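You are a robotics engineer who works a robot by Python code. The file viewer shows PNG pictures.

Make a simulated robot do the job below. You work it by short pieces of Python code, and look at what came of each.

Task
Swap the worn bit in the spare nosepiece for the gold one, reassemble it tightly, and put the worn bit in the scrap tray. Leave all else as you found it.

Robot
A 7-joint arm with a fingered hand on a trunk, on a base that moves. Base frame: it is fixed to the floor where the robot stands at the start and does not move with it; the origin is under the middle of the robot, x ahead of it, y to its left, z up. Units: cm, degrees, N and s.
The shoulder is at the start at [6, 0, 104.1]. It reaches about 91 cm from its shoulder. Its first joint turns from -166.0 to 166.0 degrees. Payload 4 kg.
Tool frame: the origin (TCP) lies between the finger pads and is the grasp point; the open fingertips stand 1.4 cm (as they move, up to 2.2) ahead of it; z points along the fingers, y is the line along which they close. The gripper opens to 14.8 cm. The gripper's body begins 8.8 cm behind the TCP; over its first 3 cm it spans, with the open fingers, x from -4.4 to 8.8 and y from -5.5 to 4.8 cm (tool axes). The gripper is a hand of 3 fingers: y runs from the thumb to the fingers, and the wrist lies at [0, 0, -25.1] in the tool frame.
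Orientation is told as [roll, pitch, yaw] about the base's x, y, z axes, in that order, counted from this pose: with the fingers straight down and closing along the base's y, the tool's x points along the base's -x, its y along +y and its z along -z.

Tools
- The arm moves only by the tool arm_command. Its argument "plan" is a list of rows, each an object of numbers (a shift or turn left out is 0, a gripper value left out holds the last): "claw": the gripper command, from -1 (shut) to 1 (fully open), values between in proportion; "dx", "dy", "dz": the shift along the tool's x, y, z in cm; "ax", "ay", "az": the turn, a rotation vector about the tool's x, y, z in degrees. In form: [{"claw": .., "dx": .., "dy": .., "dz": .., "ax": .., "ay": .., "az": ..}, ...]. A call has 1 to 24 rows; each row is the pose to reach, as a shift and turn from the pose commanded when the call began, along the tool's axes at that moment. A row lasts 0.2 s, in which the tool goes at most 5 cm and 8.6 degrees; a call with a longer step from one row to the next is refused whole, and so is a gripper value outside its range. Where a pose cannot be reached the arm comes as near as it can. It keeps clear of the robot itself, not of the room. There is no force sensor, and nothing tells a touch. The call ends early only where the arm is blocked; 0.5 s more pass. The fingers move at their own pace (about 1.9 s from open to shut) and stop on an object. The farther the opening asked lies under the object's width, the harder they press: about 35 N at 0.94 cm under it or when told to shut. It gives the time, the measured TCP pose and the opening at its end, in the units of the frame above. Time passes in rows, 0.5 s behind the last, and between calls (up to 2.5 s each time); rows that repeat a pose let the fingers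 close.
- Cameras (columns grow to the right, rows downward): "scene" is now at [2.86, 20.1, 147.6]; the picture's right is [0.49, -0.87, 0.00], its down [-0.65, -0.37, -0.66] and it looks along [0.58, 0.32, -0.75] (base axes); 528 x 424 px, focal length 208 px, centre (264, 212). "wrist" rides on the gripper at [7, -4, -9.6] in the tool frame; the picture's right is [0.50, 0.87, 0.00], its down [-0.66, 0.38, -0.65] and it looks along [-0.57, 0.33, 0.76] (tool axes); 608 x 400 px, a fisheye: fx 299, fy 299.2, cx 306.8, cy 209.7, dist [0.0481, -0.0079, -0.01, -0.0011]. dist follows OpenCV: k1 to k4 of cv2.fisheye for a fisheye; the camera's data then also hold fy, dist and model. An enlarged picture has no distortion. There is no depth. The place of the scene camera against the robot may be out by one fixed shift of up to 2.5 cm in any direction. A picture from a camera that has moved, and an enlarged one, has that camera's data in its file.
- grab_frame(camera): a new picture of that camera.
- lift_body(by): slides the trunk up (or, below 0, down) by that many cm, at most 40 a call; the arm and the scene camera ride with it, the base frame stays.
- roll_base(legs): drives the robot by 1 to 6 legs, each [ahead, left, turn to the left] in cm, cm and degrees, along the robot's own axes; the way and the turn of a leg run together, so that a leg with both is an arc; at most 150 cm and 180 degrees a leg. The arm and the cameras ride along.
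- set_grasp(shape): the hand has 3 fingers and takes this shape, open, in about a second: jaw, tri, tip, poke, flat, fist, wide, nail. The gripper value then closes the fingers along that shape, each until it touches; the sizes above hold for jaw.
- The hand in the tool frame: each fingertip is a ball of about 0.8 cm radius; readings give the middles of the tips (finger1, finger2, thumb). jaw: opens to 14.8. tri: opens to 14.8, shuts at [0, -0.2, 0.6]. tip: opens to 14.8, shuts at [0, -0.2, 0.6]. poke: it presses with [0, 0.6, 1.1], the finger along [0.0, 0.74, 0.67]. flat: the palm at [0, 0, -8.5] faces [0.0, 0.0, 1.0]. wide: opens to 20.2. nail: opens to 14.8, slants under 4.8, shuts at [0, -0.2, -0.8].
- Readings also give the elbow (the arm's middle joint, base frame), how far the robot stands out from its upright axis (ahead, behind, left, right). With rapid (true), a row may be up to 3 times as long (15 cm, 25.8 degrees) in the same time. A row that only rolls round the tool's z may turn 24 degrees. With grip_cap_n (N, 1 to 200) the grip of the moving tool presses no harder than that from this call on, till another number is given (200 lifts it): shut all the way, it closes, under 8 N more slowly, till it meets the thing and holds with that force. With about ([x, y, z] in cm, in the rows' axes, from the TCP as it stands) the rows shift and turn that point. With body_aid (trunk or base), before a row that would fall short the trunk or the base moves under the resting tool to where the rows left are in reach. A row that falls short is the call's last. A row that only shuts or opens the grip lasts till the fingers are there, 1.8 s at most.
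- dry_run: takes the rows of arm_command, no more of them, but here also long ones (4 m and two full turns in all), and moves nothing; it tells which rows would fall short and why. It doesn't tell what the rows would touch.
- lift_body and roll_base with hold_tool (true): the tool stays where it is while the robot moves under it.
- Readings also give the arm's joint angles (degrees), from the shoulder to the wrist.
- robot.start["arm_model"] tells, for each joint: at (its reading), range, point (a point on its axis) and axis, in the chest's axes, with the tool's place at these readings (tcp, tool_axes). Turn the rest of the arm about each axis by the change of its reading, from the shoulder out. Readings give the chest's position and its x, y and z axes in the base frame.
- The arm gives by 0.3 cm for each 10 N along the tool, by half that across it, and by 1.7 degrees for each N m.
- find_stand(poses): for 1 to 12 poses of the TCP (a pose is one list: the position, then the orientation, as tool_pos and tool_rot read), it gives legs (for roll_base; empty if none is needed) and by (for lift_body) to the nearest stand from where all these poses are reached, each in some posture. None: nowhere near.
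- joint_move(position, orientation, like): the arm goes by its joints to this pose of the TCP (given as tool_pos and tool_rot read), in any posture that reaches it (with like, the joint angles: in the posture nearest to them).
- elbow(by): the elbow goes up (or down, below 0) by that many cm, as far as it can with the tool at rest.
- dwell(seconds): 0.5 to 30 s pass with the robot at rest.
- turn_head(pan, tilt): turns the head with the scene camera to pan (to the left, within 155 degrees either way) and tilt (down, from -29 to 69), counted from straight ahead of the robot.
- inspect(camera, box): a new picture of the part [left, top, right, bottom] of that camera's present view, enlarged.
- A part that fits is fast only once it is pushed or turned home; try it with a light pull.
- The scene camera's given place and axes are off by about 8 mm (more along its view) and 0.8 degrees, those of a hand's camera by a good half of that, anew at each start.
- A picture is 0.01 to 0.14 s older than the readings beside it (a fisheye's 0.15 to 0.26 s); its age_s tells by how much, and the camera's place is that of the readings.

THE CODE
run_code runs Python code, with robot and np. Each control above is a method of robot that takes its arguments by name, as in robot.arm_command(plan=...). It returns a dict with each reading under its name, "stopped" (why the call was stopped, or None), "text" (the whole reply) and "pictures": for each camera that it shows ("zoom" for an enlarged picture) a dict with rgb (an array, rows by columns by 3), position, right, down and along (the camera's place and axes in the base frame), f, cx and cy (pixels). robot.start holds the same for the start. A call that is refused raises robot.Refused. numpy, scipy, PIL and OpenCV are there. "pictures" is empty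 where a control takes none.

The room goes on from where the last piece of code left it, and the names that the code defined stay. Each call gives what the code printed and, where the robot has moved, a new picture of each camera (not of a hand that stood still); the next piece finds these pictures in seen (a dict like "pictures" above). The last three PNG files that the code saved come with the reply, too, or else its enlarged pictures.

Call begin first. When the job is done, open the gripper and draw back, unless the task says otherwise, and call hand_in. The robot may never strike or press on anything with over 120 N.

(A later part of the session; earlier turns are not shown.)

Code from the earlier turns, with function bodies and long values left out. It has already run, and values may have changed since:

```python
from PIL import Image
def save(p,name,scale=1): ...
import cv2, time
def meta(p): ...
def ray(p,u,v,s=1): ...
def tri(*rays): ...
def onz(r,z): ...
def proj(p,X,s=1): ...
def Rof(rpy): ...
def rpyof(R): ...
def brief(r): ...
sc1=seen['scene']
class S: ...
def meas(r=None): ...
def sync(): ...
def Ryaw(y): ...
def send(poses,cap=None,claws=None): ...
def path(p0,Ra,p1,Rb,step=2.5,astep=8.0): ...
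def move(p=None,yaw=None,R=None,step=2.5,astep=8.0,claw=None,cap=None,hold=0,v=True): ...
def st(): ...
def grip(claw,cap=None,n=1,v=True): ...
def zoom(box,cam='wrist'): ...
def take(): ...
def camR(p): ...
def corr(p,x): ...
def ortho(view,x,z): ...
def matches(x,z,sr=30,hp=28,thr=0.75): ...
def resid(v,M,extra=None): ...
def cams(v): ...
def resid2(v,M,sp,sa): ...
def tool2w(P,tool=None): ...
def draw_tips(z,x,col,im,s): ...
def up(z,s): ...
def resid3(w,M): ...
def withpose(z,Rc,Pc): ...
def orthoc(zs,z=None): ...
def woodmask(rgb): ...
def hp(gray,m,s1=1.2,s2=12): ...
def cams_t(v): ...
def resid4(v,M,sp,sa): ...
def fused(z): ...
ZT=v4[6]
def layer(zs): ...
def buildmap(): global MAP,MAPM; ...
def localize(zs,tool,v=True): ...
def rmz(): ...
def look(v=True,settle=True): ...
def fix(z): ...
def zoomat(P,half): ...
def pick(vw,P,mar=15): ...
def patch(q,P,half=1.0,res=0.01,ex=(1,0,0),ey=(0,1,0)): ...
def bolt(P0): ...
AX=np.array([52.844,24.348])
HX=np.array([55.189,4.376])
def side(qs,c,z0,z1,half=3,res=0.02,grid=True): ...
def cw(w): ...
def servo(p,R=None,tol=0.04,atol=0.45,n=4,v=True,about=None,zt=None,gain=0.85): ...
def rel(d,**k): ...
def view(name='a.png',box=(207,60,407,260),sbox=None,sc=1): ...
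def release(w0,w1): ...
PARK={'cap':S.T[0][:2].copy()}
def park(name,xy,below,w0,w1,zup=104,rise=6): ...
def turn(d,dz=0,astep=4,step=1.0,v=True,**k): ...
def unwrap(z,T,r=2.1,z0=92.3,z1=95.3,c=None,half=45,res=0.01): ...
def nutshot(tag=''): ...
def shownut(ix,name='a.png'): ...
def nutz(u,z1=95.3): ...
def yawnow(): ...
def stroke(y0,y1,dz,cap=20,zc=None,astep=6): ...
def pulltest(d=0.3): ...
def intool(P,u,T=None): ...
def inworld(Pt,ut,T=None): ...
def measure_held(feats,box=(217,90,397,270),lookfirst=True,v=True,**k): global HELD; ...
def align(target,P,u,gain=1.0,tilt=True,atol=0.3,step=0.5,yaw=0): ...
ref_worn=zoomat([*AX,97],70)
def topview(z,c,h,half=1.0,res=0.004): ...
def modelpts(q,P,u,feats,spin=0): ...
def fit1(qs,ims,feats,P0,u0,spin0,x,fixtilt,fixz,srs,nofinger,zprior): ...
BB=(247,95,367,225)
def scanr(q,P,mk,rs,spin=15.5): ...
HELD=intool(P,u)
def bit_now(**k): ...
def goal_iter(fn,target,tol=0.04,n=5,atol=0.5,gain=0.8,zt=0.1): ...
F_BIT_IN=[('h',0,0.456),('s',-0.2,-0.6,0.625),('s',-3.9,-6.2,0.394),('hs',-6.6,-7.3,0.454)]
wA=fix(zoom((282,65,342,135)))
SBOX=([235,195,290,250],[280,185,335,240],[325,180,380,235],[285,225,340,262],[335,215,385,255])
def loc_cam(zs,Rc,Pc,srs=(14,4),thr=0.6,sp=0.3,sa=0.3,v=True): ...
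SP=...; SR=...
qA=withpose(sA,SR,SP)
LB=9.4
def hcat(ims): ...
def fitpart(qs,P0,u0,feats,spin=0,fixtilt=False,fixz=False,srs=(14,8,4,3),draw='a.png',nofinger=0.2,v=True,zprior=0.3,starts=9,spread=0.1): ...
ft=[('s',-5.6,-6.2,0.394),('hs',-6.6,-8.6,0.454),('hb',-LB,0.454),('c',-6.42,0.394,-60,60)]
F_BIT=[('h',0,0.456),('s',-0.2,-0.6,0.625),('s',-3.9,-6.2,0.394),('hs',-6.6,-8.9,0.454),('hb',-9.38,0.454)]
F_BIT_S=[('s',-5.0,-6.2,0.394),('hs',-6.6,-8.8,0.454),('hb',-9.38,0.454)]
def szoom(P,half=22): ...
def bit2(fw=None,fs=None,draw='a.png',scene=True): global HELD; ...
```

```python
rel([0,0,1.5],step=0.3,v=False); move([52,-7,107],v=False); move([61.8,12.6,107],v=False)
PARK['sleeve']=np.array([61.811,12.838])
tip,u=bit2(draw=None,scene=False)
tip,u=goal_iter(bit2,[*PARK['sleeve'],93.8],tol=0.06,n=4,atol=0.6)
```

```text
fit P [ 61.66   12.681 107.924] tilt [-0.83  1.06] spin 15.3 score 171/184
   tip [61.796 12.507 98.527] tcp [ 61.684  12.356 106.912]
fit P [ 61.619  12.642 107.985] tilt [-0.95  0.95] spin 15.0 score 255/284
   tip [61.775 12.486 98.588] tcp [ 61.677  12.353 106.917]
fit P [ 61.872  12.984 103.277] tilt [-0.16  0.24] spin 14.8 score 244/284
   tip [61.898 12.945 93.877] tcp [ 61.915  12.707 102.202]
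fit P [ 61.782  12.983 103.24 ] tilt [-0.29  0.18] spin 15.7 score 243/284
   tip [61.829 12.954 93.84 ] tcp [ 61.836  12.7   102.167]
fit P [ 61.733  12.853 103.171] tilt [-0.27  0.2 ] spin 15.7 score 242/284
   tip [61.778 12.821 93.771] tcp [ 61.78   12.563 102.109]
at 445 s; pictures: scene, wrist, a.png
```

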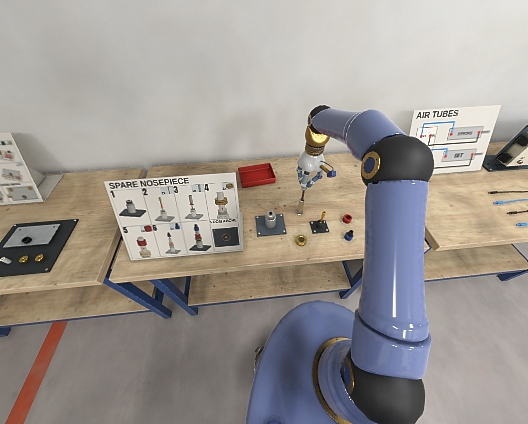

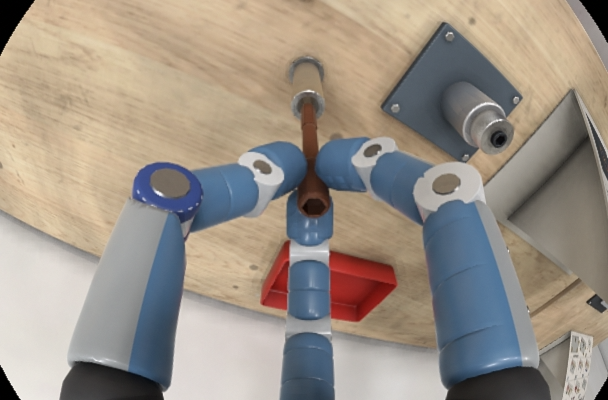

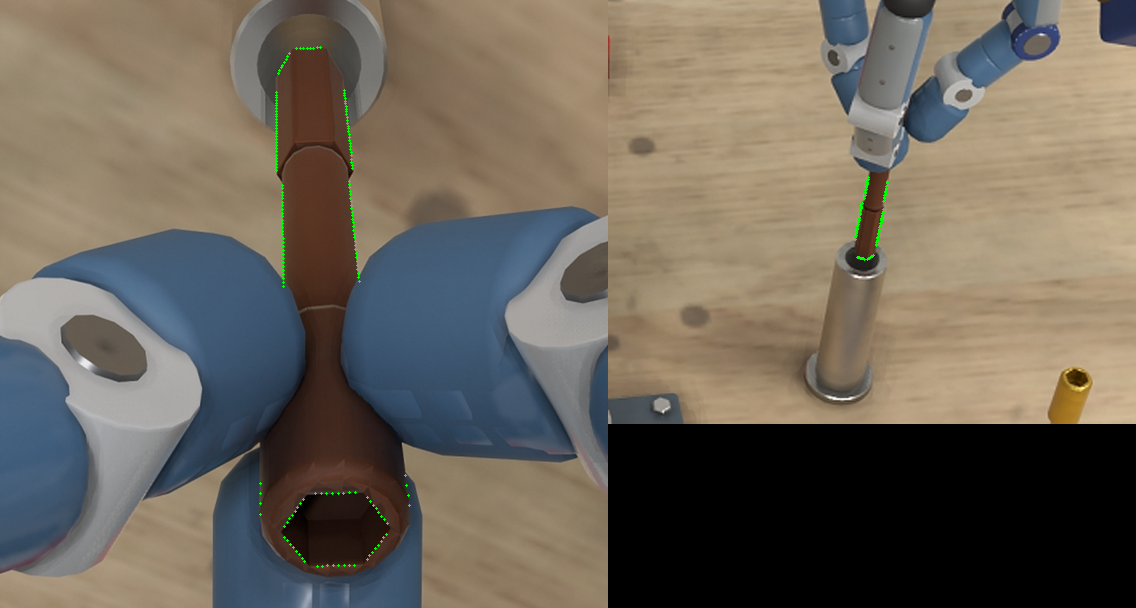

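```python
z0=S.T[0][2]; rel([0,0,-0.75],step=0.12,v=False); tip,u=bit2(fw=F_BIT_IN,scene=False,draw=None)
if z0-S.T[0][2]>0.6:
    e=PARK['sleeve']-(tip+4*u)[:2]; rel([e[0],e[1],-3.0],step=0.3,v=False); look()
    F_TOP=[('h',0,0.456),('s',-0.2,-0.6,0.625),('s',-3.9,-4.6,0.394)]
    tip,u=bit2(fw=F_TOP,scene=False,draw=None)
    e=PARK['sleeve']-(tip+7*u)[:2]; rel([e[0],e[1],95.3-S.T[0][2]],step=0.3,v=False); look()
view()
```

```text
fit P [ 61.801  12.844 102.347] tilt [-0.1   0.29] spin 15.8 score 114/128
   tip [61.817 12.797 92.947] tcp [ 61.804  12.518 101.349]
loc n 213 med 0.0025 pos [61.719 12.525 98.433] rpy [ 1.48 -0.17 14.9 ] vs reading [-0.051 -0.074  0.067]
fit P [61.715 12.813 99.455] tilt [ 0.22 -0.09] spin 16.0 score 62/72
   tip [61.678 12.828 90.055] tcp [61.719 12.529 98.444]
loc n 198 med 0.0024 pos [61.97  12.525 95.182] rpy [ 1.46 -0.19 14.89] vs reading [-0.122 -0.064  0.077]
at 453 s; pictures: scene, wrist, a.png
```

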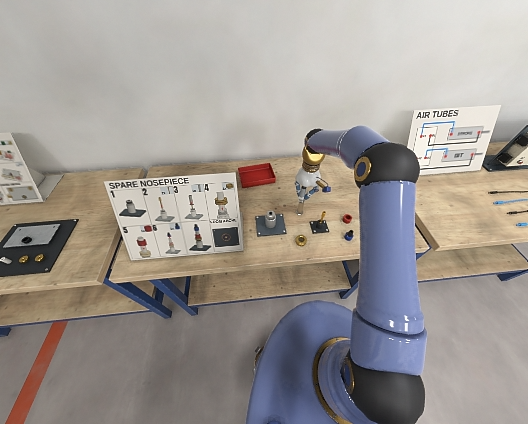

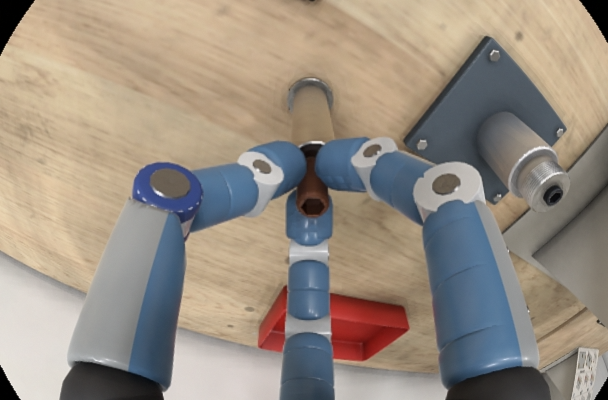

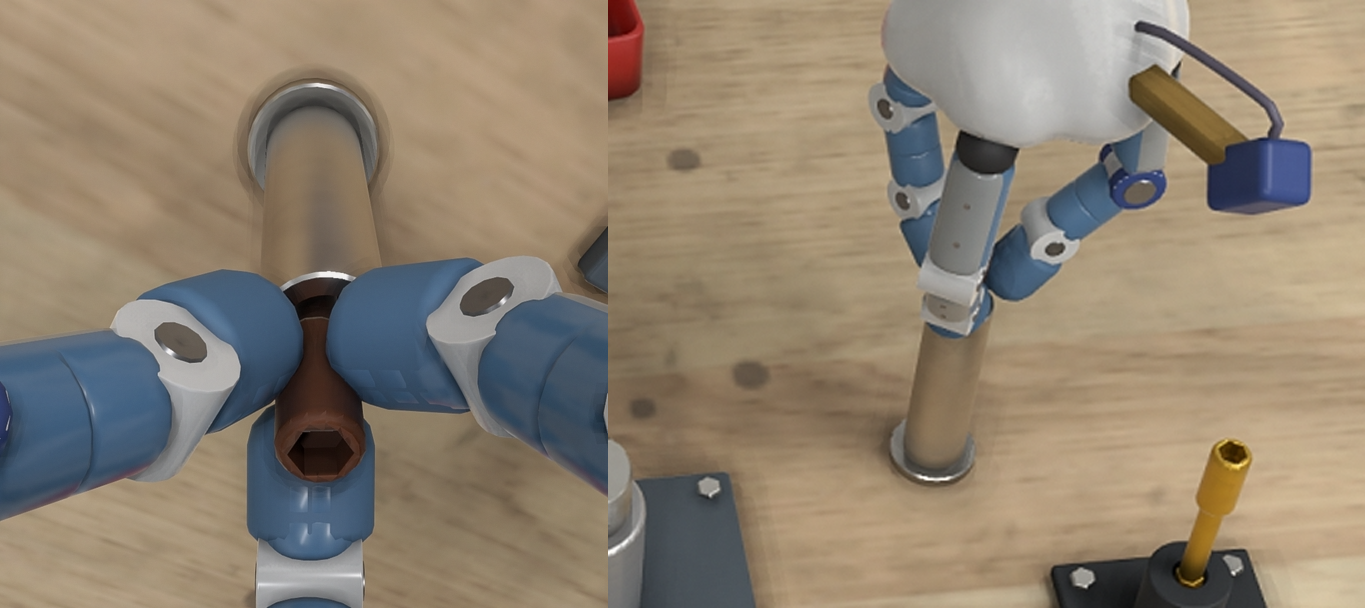

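```python
servo([61.815,12.55,95.0],tol=0.04,n=3)
rel([0,0,-0.25],step=0.1,v=False); look()
release(0.8,1.6); look(); view('b.png')
release(1.6,3.2); rel([0,0,4],step=0.7,v=False); look(); view()
```

```text
servo 0 err [-0.155  0.026 -0.184] [0. 0. 0.]
  servo 1 err [-0.056 -0.062 -0.043] [0. 0. 0.]
  servo 2 err [ 0.027 -0.054 -0.003] [0. 0. 0.]
  servo 3 err [-0.007  0.036 -0.061] [0. 0. 0.]
loc n 202 med 0.0027 pos [61.765 12.527 94.799] rpy [ 1.48 -0.19 14.9 ] vs reading [-0.144 -0.081  0.079]
t 460.2 pos [61.82 12.56 94.77] rot [1.5, -0.2, 14.9] err [-0.019 -0.042 -0.006] [-0.08 -0.12 -0.09] w 1.5 q7 -85.6
loc n 210 med 0.0024 pos [61.763 12.527 94.817] rpy [ 1.48 -0.19 14.9 ] vs reading [-0.141 -0.081  0.077]
t 462.8 pos [61.81 12.56 94.77] rot [1.5, -0.2, 14.9] err [-0.029 -0.042 -0.006] [-0.08 -0.12 -0.09] w 3.05 q7 -85.6
loc n 252 med 0.0031 pos [61.716 12.452 98.767] rpy [ 1.48 -0.18 14.91] vs reading [-0.116 -0.069  0.054]
at 465 s; pictures: scene, wrist, b.png, a.png
```

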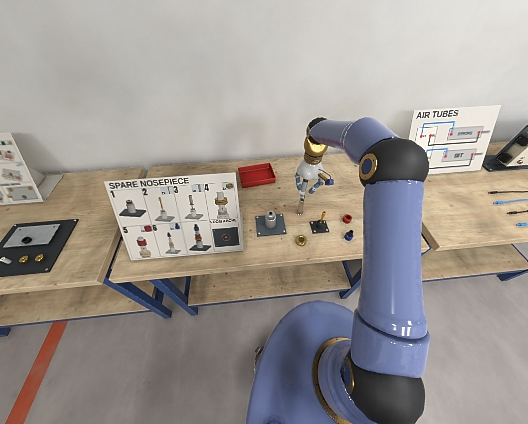

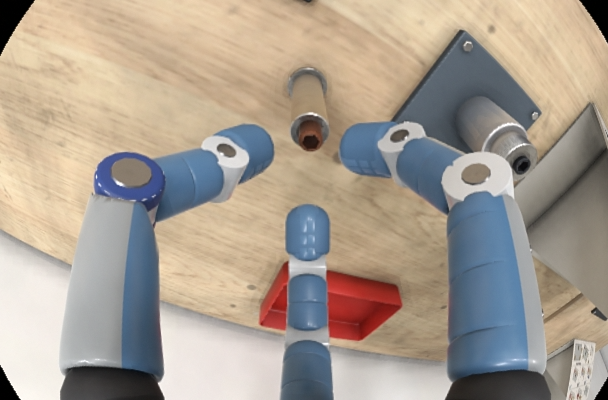

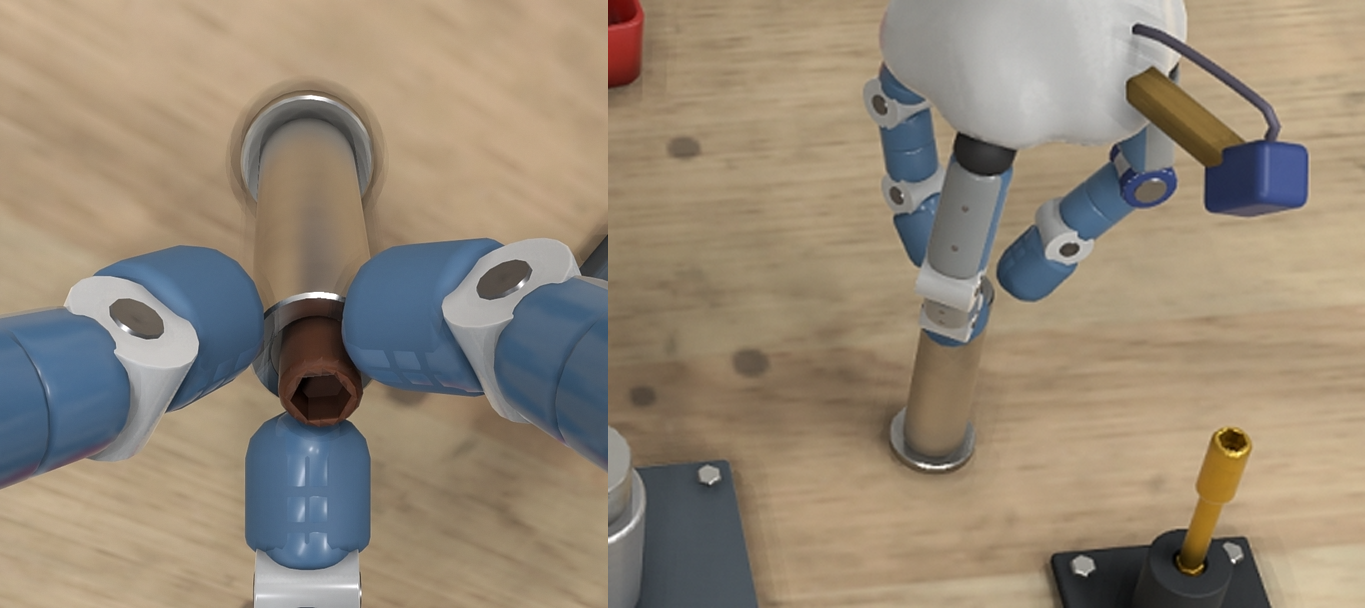

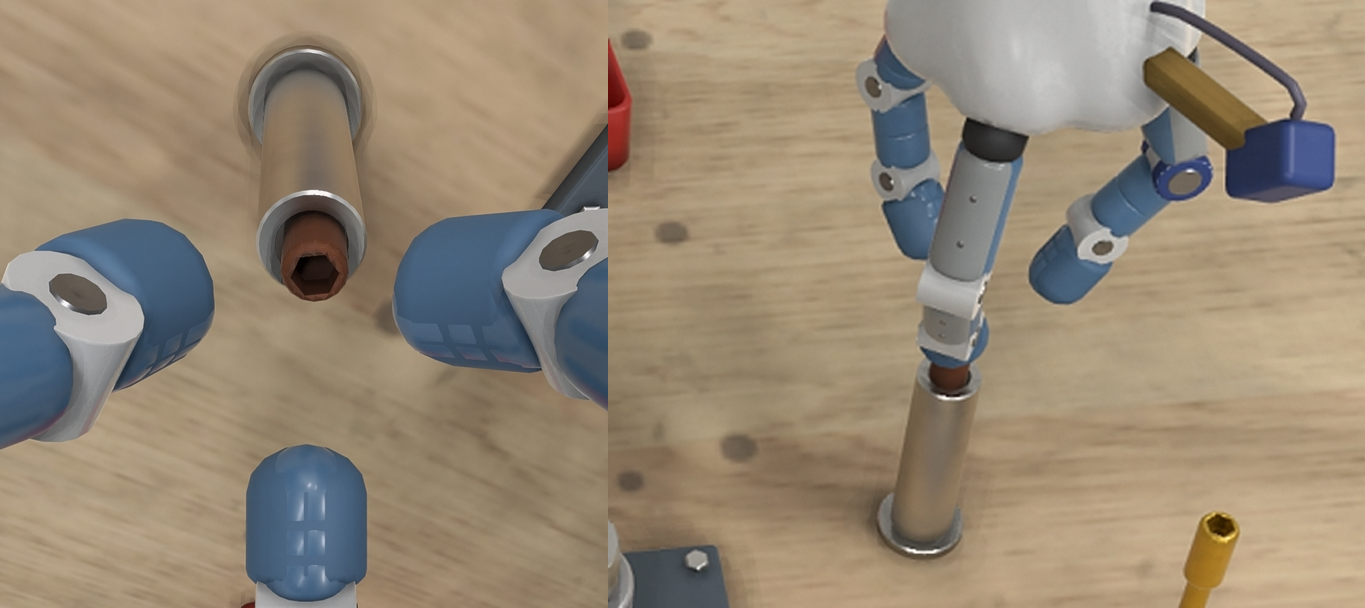

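```python
z1_=zoomat([*PARK['sleeve'],94],30); s1_=szoom([*PARK['sleeve'],92]); rmz()
Pw,uw=fitpart(z1_,[*PARK['sleeve'],94.55],[0,0,1.],[('h',0,0.456),('s',-0.2,-0.9,0.625)],spin=5,fixtilt=True,nofinger=2,starts=8,spread=0.06,draw='b.png',zprior=0.1)
move([58,8,101],yaw=15,v=False); move([*HX,99.5],yaw=15,v=False); servo([*HX,99.5],tol=0.15,zt=0.5)
zt2=zoomat([*HX,93],40)
FG=[('h',0,0.456),('s',-0.2,-2.3,0.625),('s',-3.9,-6.2,0.394)]
for sp in (0,20,40):
    Pg,ug=fitpart(zt2,[*HX,95.15],[0,0,1.],FG,spin=sp,nofinger=2,starts=3,spread=0.03,draw=None,zprior=0.02)
Image.fromarray(hcat([topview(zt2,HX,95.15),topview(zt2,HX,88.75)])).save('a.png')
```

```text
fit P [61.76  12.853 94.621] tilt [ 0. -0.] spin 20.4 score 53/64
  servo 0 err [ 0.183  0.116 -0.094] [0. 0. 0.]
  servo 1 err [-0.036 -0.029 -0.049] [0. 0. 0.]
fit P [55.2    4.396 95.165] tilt [0.42 0.39] spin 15.0 score 134/156
fit P [55.201  4.398 95.161] tilt [0.43 0.4 ] spin 15.0 score 133/156
fit P [55.187  4.383 95.2  ] tilt [0.07 0.03] spin 17.7 score 127/156
at 468 s; pictures: scene, wrist, b.png, a.png
```

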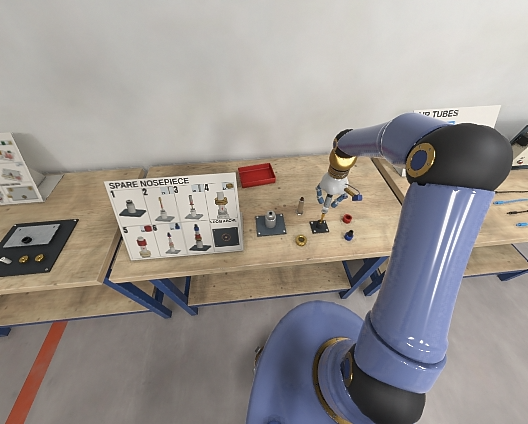

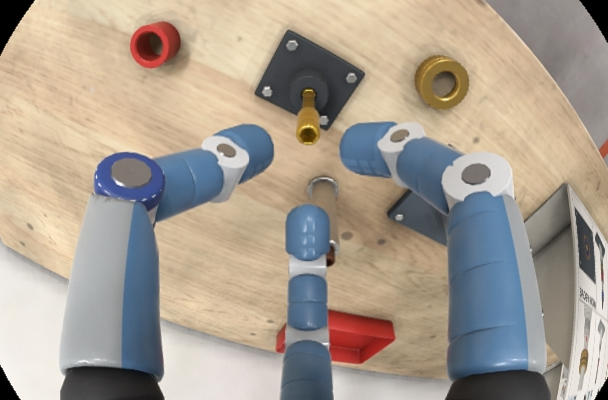

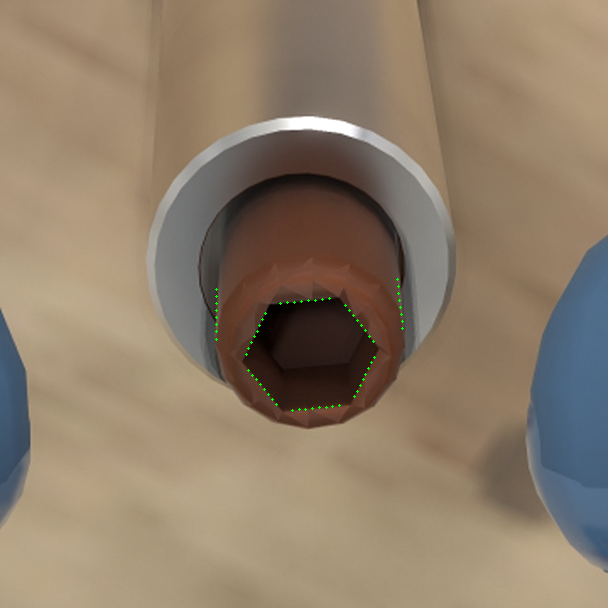

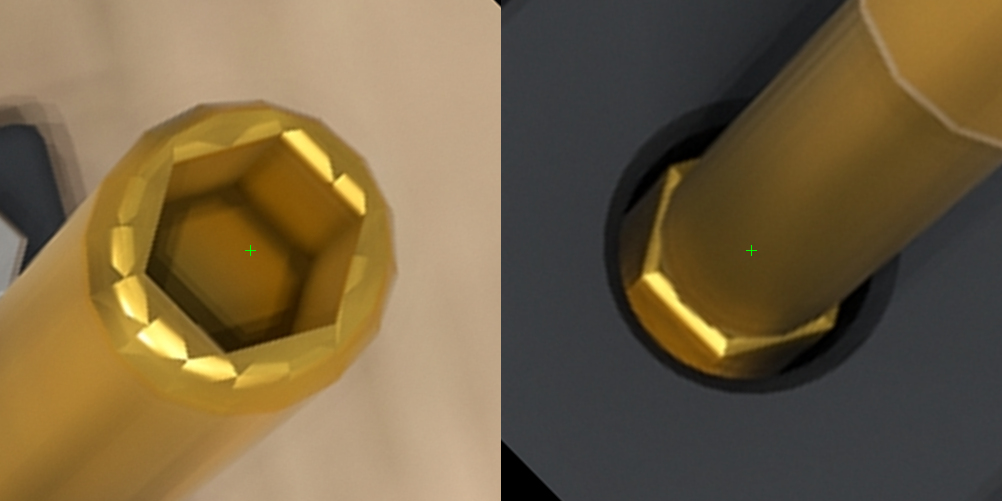

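```python
LB=9.5
rel([0,0,94.4-S.T[0][2]],step=1.0,v=False); servo([*HX,94.4],Ryaw(15),tol=0.035,n=5)
grip(cw(1.9),n=2,v=False); grip(-1,cap=20,n=3); look(); T_gold=S.T
HELD=intool(np.array([*HX,95.25]),np.array([0,0,1.])); S.spin=15.4
F_HOLD=[('h',0,0.456),('s',-0.2,-0.6,0.625),('s',-3.9,-6.2,0.394)]
tip,u=bit2(fw=F_HOLD,scene=False,draw='b.png')
rel([0,0,1.5],step=0.25,v=False); tip,u=bit2(fw=F_BIT_IN,scene=False,draw=None)
rel([0,0,3.0],step=0.4,v=False); tip,u=bit2(); print(HELD)
```

```text
servo 0 err [-0.015 -0.078  0.131] [0.27 0.05 0.11]
  servo 1 err [-0.046  0.015 -0.046] [0.26 0.06 0.12]
  servo 2 err [-0.044  0.018 -0.045] [0.26 0.06 0.12]
  servo 3 err [0.046 0.027 0.084] [0.26 0.06 0.12]
  servo 4 err [-0.063  0.004  0.007] [0.26 0.06 0.12]
  servo 5 err [-0.055 -0.1    0.035] [0.26 0.06 0.12]
t 477.9 pos [55.21  4.46 94.1 ] rot [-0.4, 0.0, 14.9] err [-0.031 -0.003 -0.283] [-0.39 -0.1  -0.1 ] w 0.99 q7 -90.2
  tips [[1.03, 0.54, 0.45], [-1.09, 0.63, 0.42], [-0.01, -0.99, 0.54]]
loc n 275 med 0.0042 pos [55.247  4.476 94.354] rpy [-0.27  0.01 14.88] vs reading [-0.018 -0.027  0.2  ]
fit P [55.402  4.661 94.685] tilt [2.05 2.27] spin 21.3 score 73/107
   tip [55.063  4.284 85.199] tcp [55.247  4.478 94.352]
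fit P [55.342  4.689 96.152] tilt [2.14 3.04] spin 11.5 score 81/121
   tip [54.987  4.185 86.672] tcp [55.167  4.42  95.914]
fit P [55.492  4.823 99.101] tilt [1.79 2.89] spin 15.3 score 176/248
   tip [55.196  4.345 89.618] tcp [55.276  4.506 98.932]
(array([-0.29 ,  0.251, -0.17 ]), array([-0.043,  0.036, -0.998]))
at 484 s; pictures: scene, wrist, b.png, a.png
```

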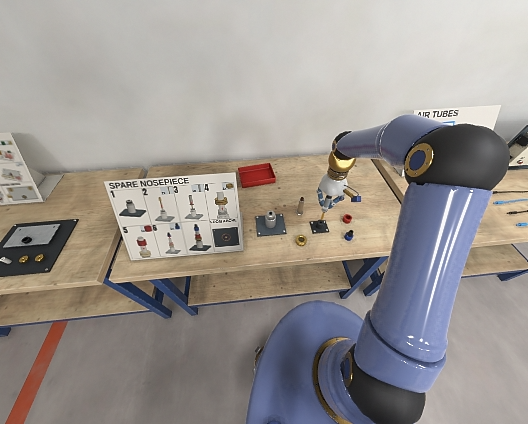

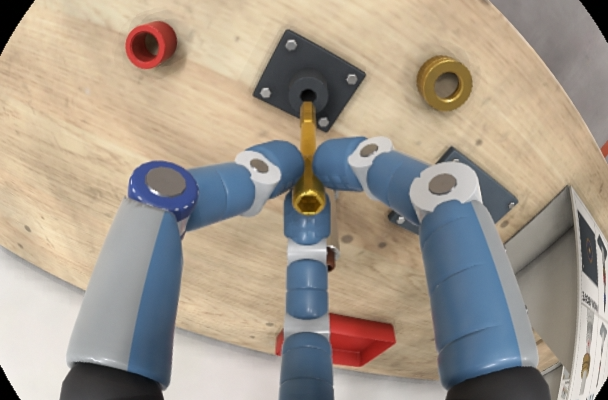

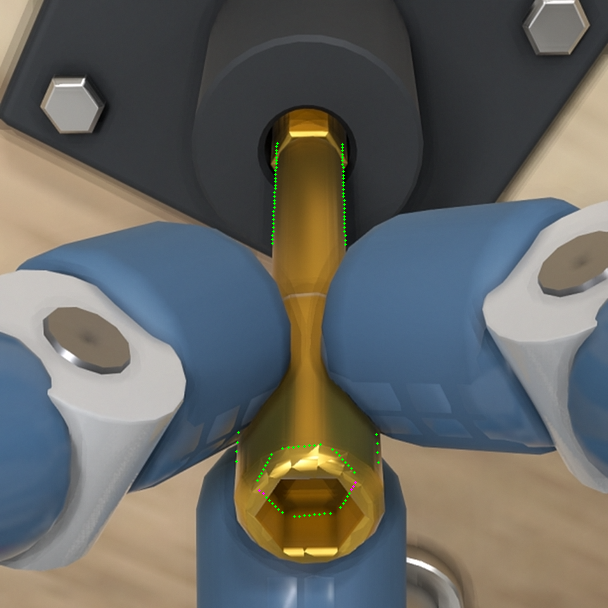

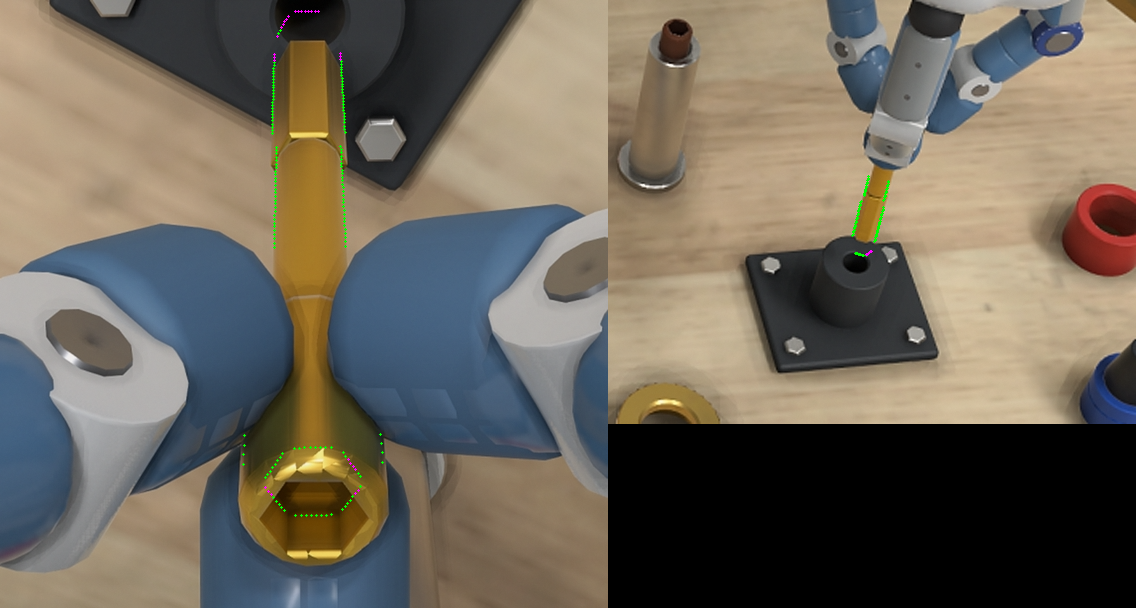

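```python
def goldmap(q):
    f=q['rgb'].astype(np.float32); gm=np.clip(((f[...,0]+f[...,1])/2-f[...,2])/((f[...,0]+f[...,1])/2+25),0.33,0.6); gm=(gm-0.33)/0.27
    q2=dict(q); q2['rgb']=np.stack([gm*200+20]*3,-1); return q2
FG_W=[('c',-0.14,0.61,100,260),('s',-0.2,-0.8,0.625),('s',-4.2,-6.2,0.394),('hs',-6.7,-8.9,0.454),('hb',-9.4,0.454)]
FG_S=[('s',-5.0,-6.2,0.394),('hs',-6.6,-8.8,0.454),('hb',-9.4,0.454)]
zz=fix(zoom(BB)); P0=S.T[0]+np.array([0.15,0.25,1.0]); u0=np.array([0.03,0.04,1]); u0/=np.linalg.norm(u0); ss=szoom(P0-7*u0); rmz()
P,u=fitpart([goldmap(zz),goldmap(ss)],P0,u0,[FG_W,FG_S],spin=15.4,nofinger=False,starts=10,spread=0.1,srs=(20,10,5,3),draw='a.png'); HELD=intool(P,u); print(HELD,P-LB*u)
P2,u2=fitpart([zz,ss],P,u,[FG_W+[('h',0,0.456)],FG_S],spin=15.4,nofinger=2,starts=1,srs=(3,3),draw='b.png'); print(P2-LB*u2)
```

```text
fit P [ 55.244   4.61  100.009] tilt [-0.09  1.02] spin -7.0 score 167/258
(array([ 0.005,  0.104, -1.078]), array([-0.003,  0.013, -1.   ])) [55.258  4.441 90.511]
fit P [55.288  4.637 99.956] tilt [0.15 1.24] spin 14.7 score 245/314
[55.263  4.432 90.458]
at 484 s; pictures: a.png, b.png
```

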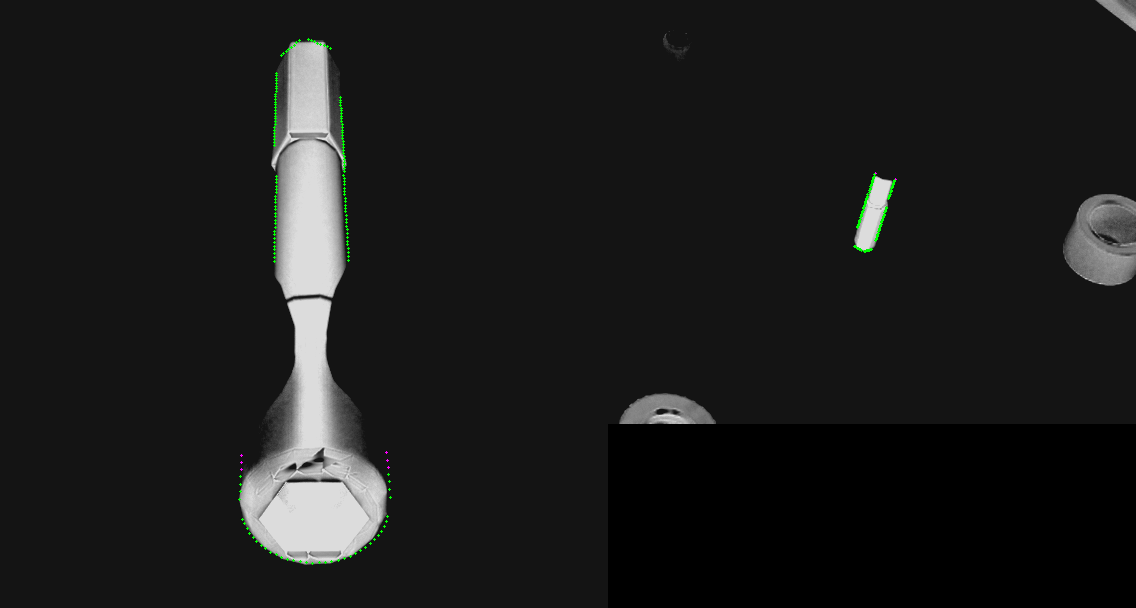

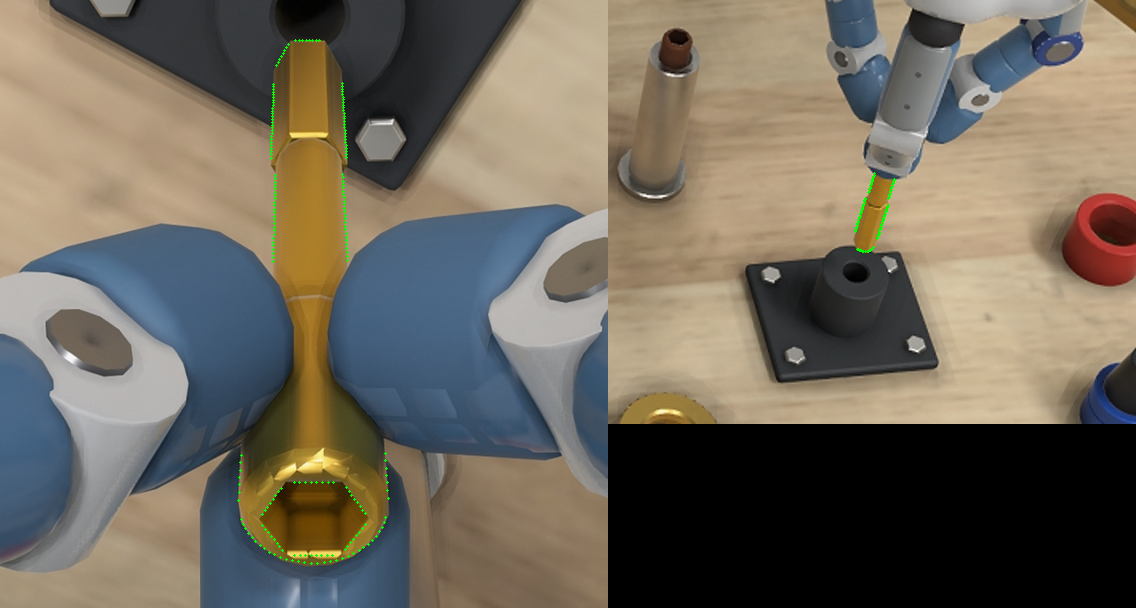

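```python
HELD=intool(P2,u2); S.spin=14.7
FG_W=FG_W+[('h',0,0.456)]
def gold2(draw='a.png',fw=None,fs=None,scene=True):
    global HELD,LASTQ
    look(v=False); P,u=inworld(*HELD); zz=fix(zoom(BB)); qs=[zz]; ft=[fw or FG_W]
    if scene: qs.append(szoom(P-8*u)); ft.append(fs or FG_S)
    rmz(); LASTQ=qs; P,u=fitpart(qs,P,u,ft,spin=S.spin,nofinger=2,starts=6,spread=0.04,draw=draw,srs=(7,4,3)); HELD=intool(P,u); tip=P-LB*u; print('   tip',tip,'tcp',S.T[0]); return tip,u
rel([0,0,7],v=False); move([*(AX-[0,0.15]),106],yaw=75); S.spin+=60
szs=[zoom(b,'scene') for b in SBOX]; SR,SP=loc_cam(szs,SR,SP,srs=(6,3),sp=0.05,sa=0.05); rmz()
tip,u=gold2(draw=None)
zs=zoomat([*AX,93.65],25); ss=szoom([*AX,93.65],14)
F_SOCK=[('c',0,0.664,0,355),('h',0,0.47)]
sp0=S.spin
fitpart([zs],[*AX,93.65],[0,0,1.],[('c',0,0.664,0,355),('c',-0.32,1.47,-100,100)],spin=15.5,fixtilt=True,fixz=True,starts=2,spread=0.01,draw=None,srs=(8,4))
S.spin=sp0
Image.fromarray(hcat([topview(zs,AX,93.65),topview(ss,AX,93.65)])).save('a.png'); rmz()
```

```text
t 486.6 pos [ 52.73  24.4  105.93] rot [0.0, -0.1, 74.8] err [-0.114  0.202 -0.07 ] [ 0.1  -0.03 -0.2 ] w 0.99 q7 -123.9
scene loc n 672 med 0.31 [  3.586  18.205 156.862]
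fit P [ 52.774  24.269 106.951] tilt [-0.68  0.35] spin 75.0 score 254/314
   tip [52.886 24.212 97.452] tcp [ 52.867  24.194 105.93 ]
fit P [52.869 24.367 93.65 ] tilt [-0. -0.] spin 15.5 score 38/95
at 487 s; pictures: scene, wrist, a.png
```

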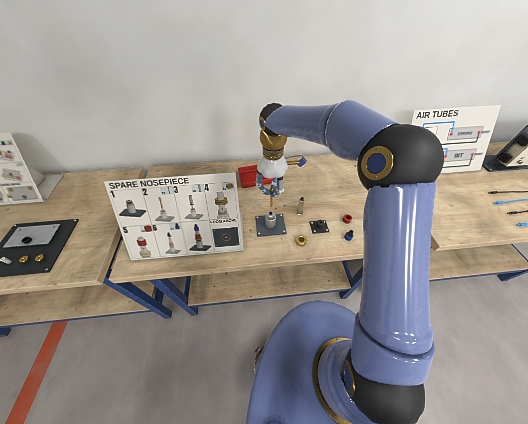

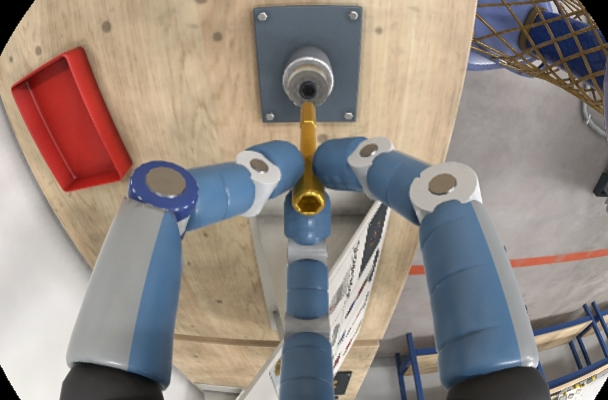

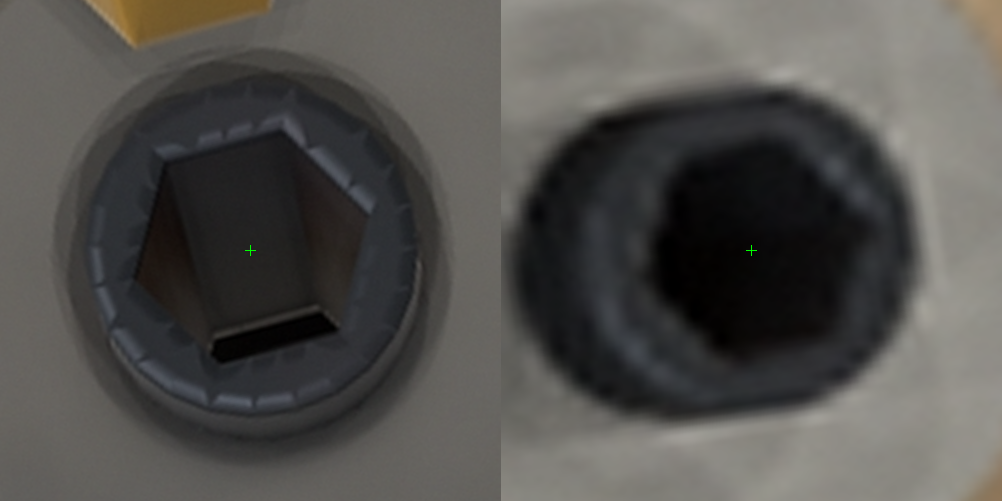

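```python
SOCK=AX+np.array([0.01,0.007])
align([*SOCK,95.6],tip,u,yaw=0.3); tip,u=gold2(draw=None)
for z in (95.0,94.6,94.3,94.05):
    align([*SOCK,z],tip,u,gain=0.9,atol=0.6,step=0.2); tip,u=gold2()
    print('   off',tip[:2]-SOCK)
```

```text
fit P [ 52.829  24.299 105.101] tilt [-0.08  0.38] spin 74.6 score 246/314
   tip [52.843 24.236 95.602] tcp [ 52.91  24.24 104.06]
fit P [ 52.903  24.37  104.601] tilt [-0.1   0.43] spin 75.3 score 247/314
   tip [52.92  24.298 95.101] tcp [ 52.989  24.293 103.581]
   off [ 0.066 -0.057]
fit P [ 52.901  24.386 104.164] tilt [-0.03  0.12] spin 75.2 score 254/314
   tip [52.906 24.366 94.664] tcp [ 52.975  24.324 103.148]
   off [0.052 0.011]
fit P [ 52.87   24.398 103.844] tilt [0.15 0.04] spin 75.8 score 259/314
   tip [52.844 24.391 94.344] tcp [ 52.934  24.34  102.829]
   off [-0.01   0.036]
fit P [ 52.945  24.312 103.6  ] tilt [ 0.6  -0.13] spin 75.2 score 249/314
   tip [52.846 24.334 94.1  ] tcp [ 52.984  24.272 102.576]
   off [-0.008 -0.021]
at 494 s; pictures: scene, wrist, a.png
```

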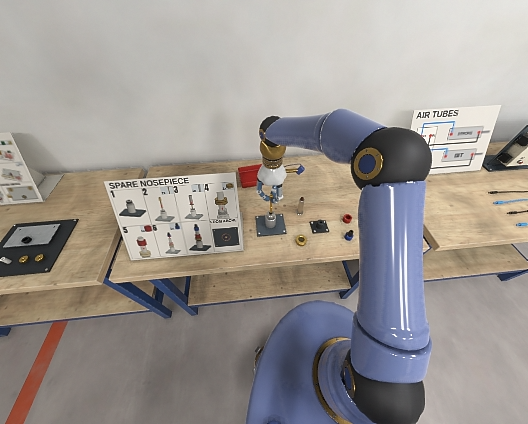

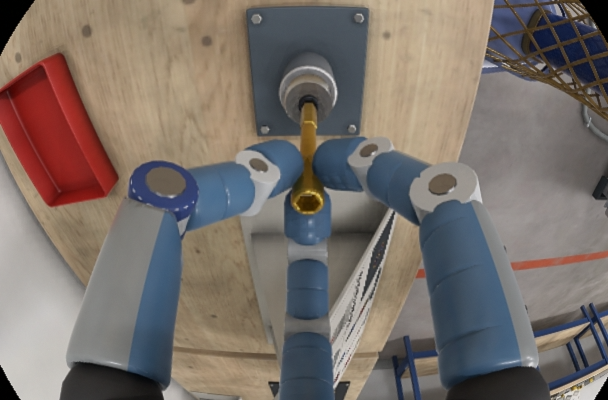

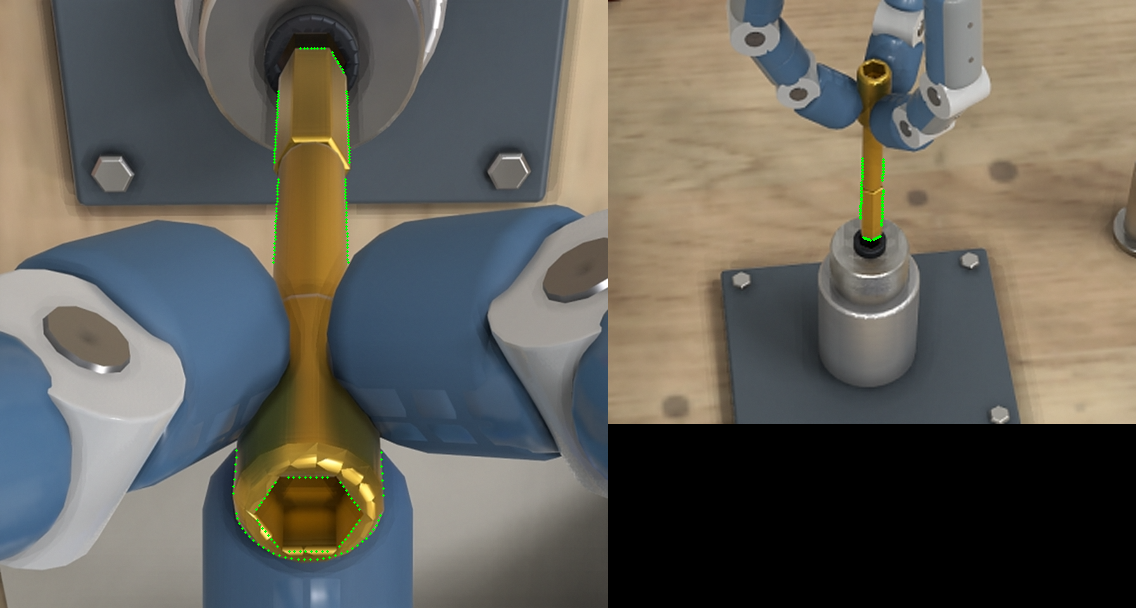

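```python
FG_W_IN=[f for f in FG_W if f[0]!='hb']; FG_W_IN=[('hs',-6.7,-8.0,0.454) if f[0]=='hs' else f for f in FG_W_IN]
FG_S_IN=[('s',-3.5,-6.2,0.394),('hs',-6.6,-8.0,0.454),('c',-0.14,0.61,100,260)]
z0=S.T[0][2]; rel([0,0.01,-0.65],step=0.08,v=False); tip,u=gold2(fw=FG_W_IN,fs=FG_S_IN); print('moved',z0-S.T[0][2],'off',tip[:2]-SOCK); st()
```

```text
fit P [ 52.857  24.307 102.774] tilt [ 0.08 -0.23] spin 75.1 score 237/303
   tip [52.843 24.345 93.274] tcp [ 52.918  24.23  101.808]
moved 0.76763064808992 off [-0.011 -0.01 ]
t 497.3 pos [ 52.95  24.32 101.74] rot [0.4, 0.0, 75.1] err [ 0.124 -0.097 -0.173] [-0.24 -0.29 -0.2 ] w 1.05 q7 -124.1
at 497 s; pictures: scene, wrist, a.png
```

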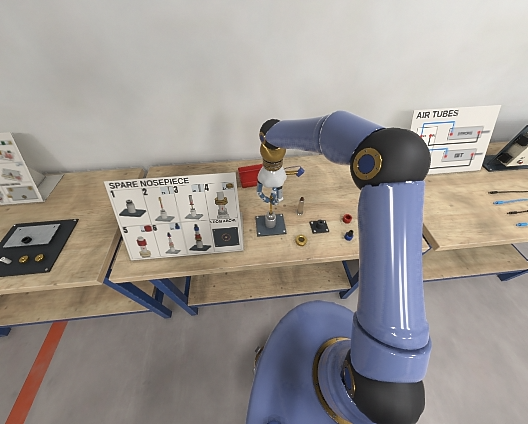

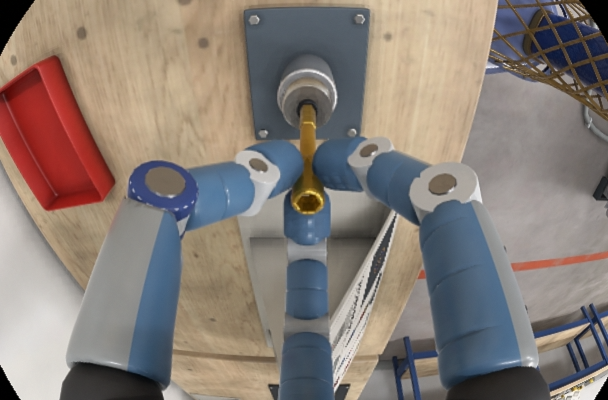

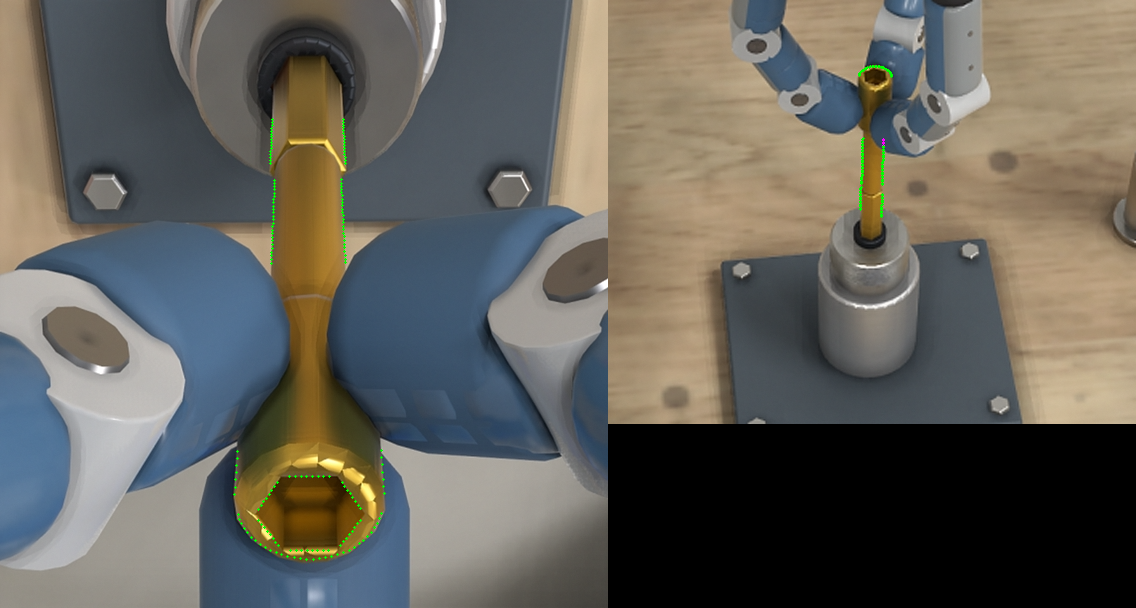

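```python
FG_W_IN=[f for f in FG_W_IN if f[0]!='hs']; FG_S_IN=[('s',-3.5,-6.2,0.394),('c',-0.14,0.61,100,260)]
for dz in (-1.0,-0.9,-0.25,-0.25):
    z0=S.T[0][2]; rel([0,0.01,dz],step=0.12,v=False); tip,u=gold2(fw=FG_W_IN,fs=FG_S_IN); print('asked',dz,'moved',S.T[0][2]-z0)
```

```text
fit P [ 52.823  24.394 101.827] tilt [-0.    0.04] spin 76.0 score 178/237
   tip [52.823 24.387 92.327] tcp [ 52.881  24.307 100.856]
asked -1.0 moved -0.9515734336733459
fit P [ 52.916  24.372 100.985] tilt [ 0.58 -0.15] spin 76.6 score 178/238
   tip [52.82  24.396 91.486] tcp [ 52.944  24.302 100.006]
asked -0.9 moved -0.8500217265555818
fit P [ 52.846  24.378 100.776] tilt [ 0.1  -0.05] spin 76.6 score 180/237
   tip [52.83  24.386 91.276] tcp [52.898 24.305 99.816]
asked -0.25 moved -0.1899047412774877
fit P [ 52.87   24.42  100.707] tilt [0.25 0.17] spin 76.5 score 175/237
   tip [52.829 24.392 91.207] tcp [52.944 24.322 99.735]
asked -0.25 moved -0.08181932414530024
at 506 s; pictures: scene, wrist, a.png
```

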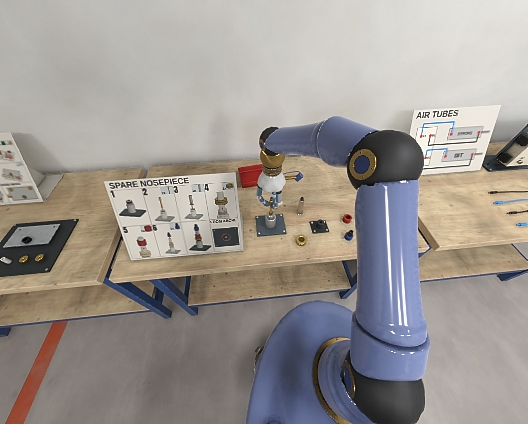

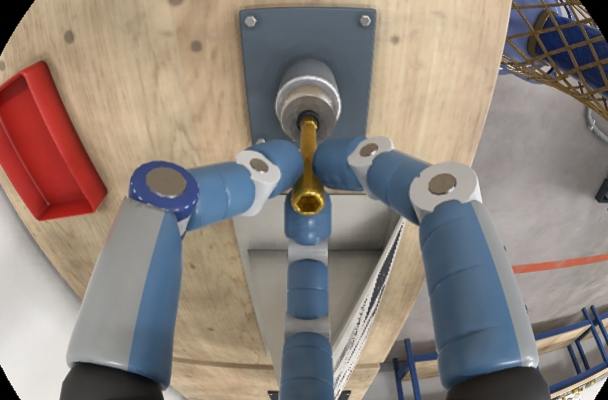

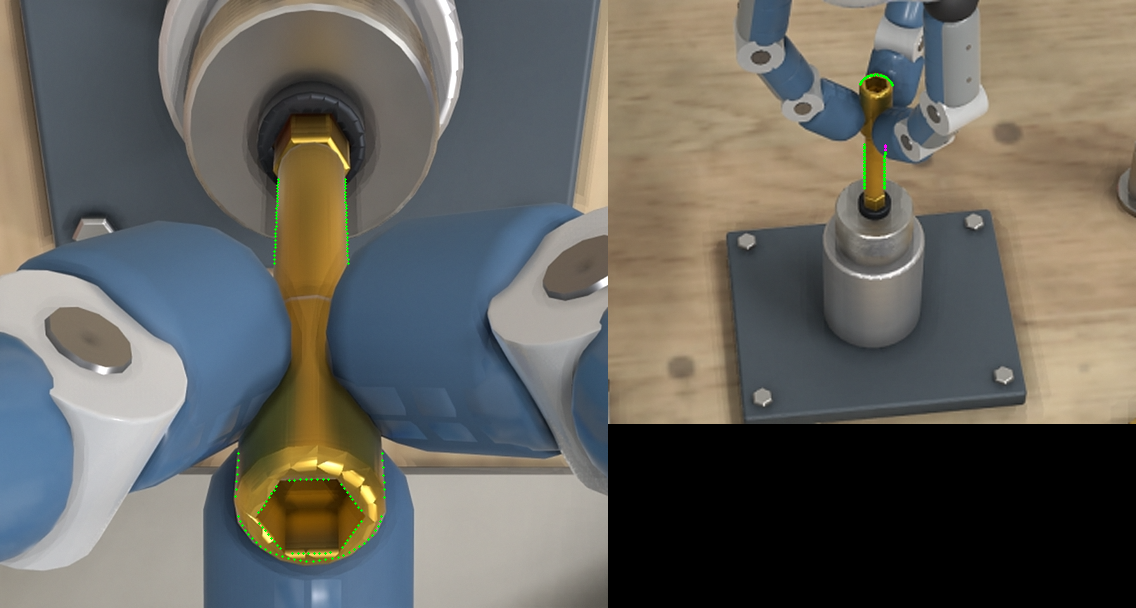

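```python
rel([0,0,0.2],step=0.1,v=False); release(0.9,3.4); rel([0,0,5.5],step=0.8,v=False)
move([46,15,105],yaw=15,v=False); move([45.7,15,101],yaw=15,v=False); look()
zg=zoomat([*AX,97],70)
im,ex,D=side([zg],AX,91,102,half=1.6,res=0.0125); im0,_,_=side([ref_worn],AX,91,102,half=1.6,res=0.0125); Image.fromarray(hcat([im0,im])).save('a.png')
```

```text
t 509.0 pos [52.82 24.43 99.62] rot [0.4, 0.0, 75.1] err [-0.006 -0.027 -0.093] [-0.24 -0.29 -0.2 ] w 3.46 q7 -123.3
loc n 316 med 0.0031 pos [ 45.738  14.923 101.019] rpy [-0.21  0.01 14.79] vs reading [ 0.013 -0.074  0.061]
at 514 s; pictures: scene, wrist, a.png
```

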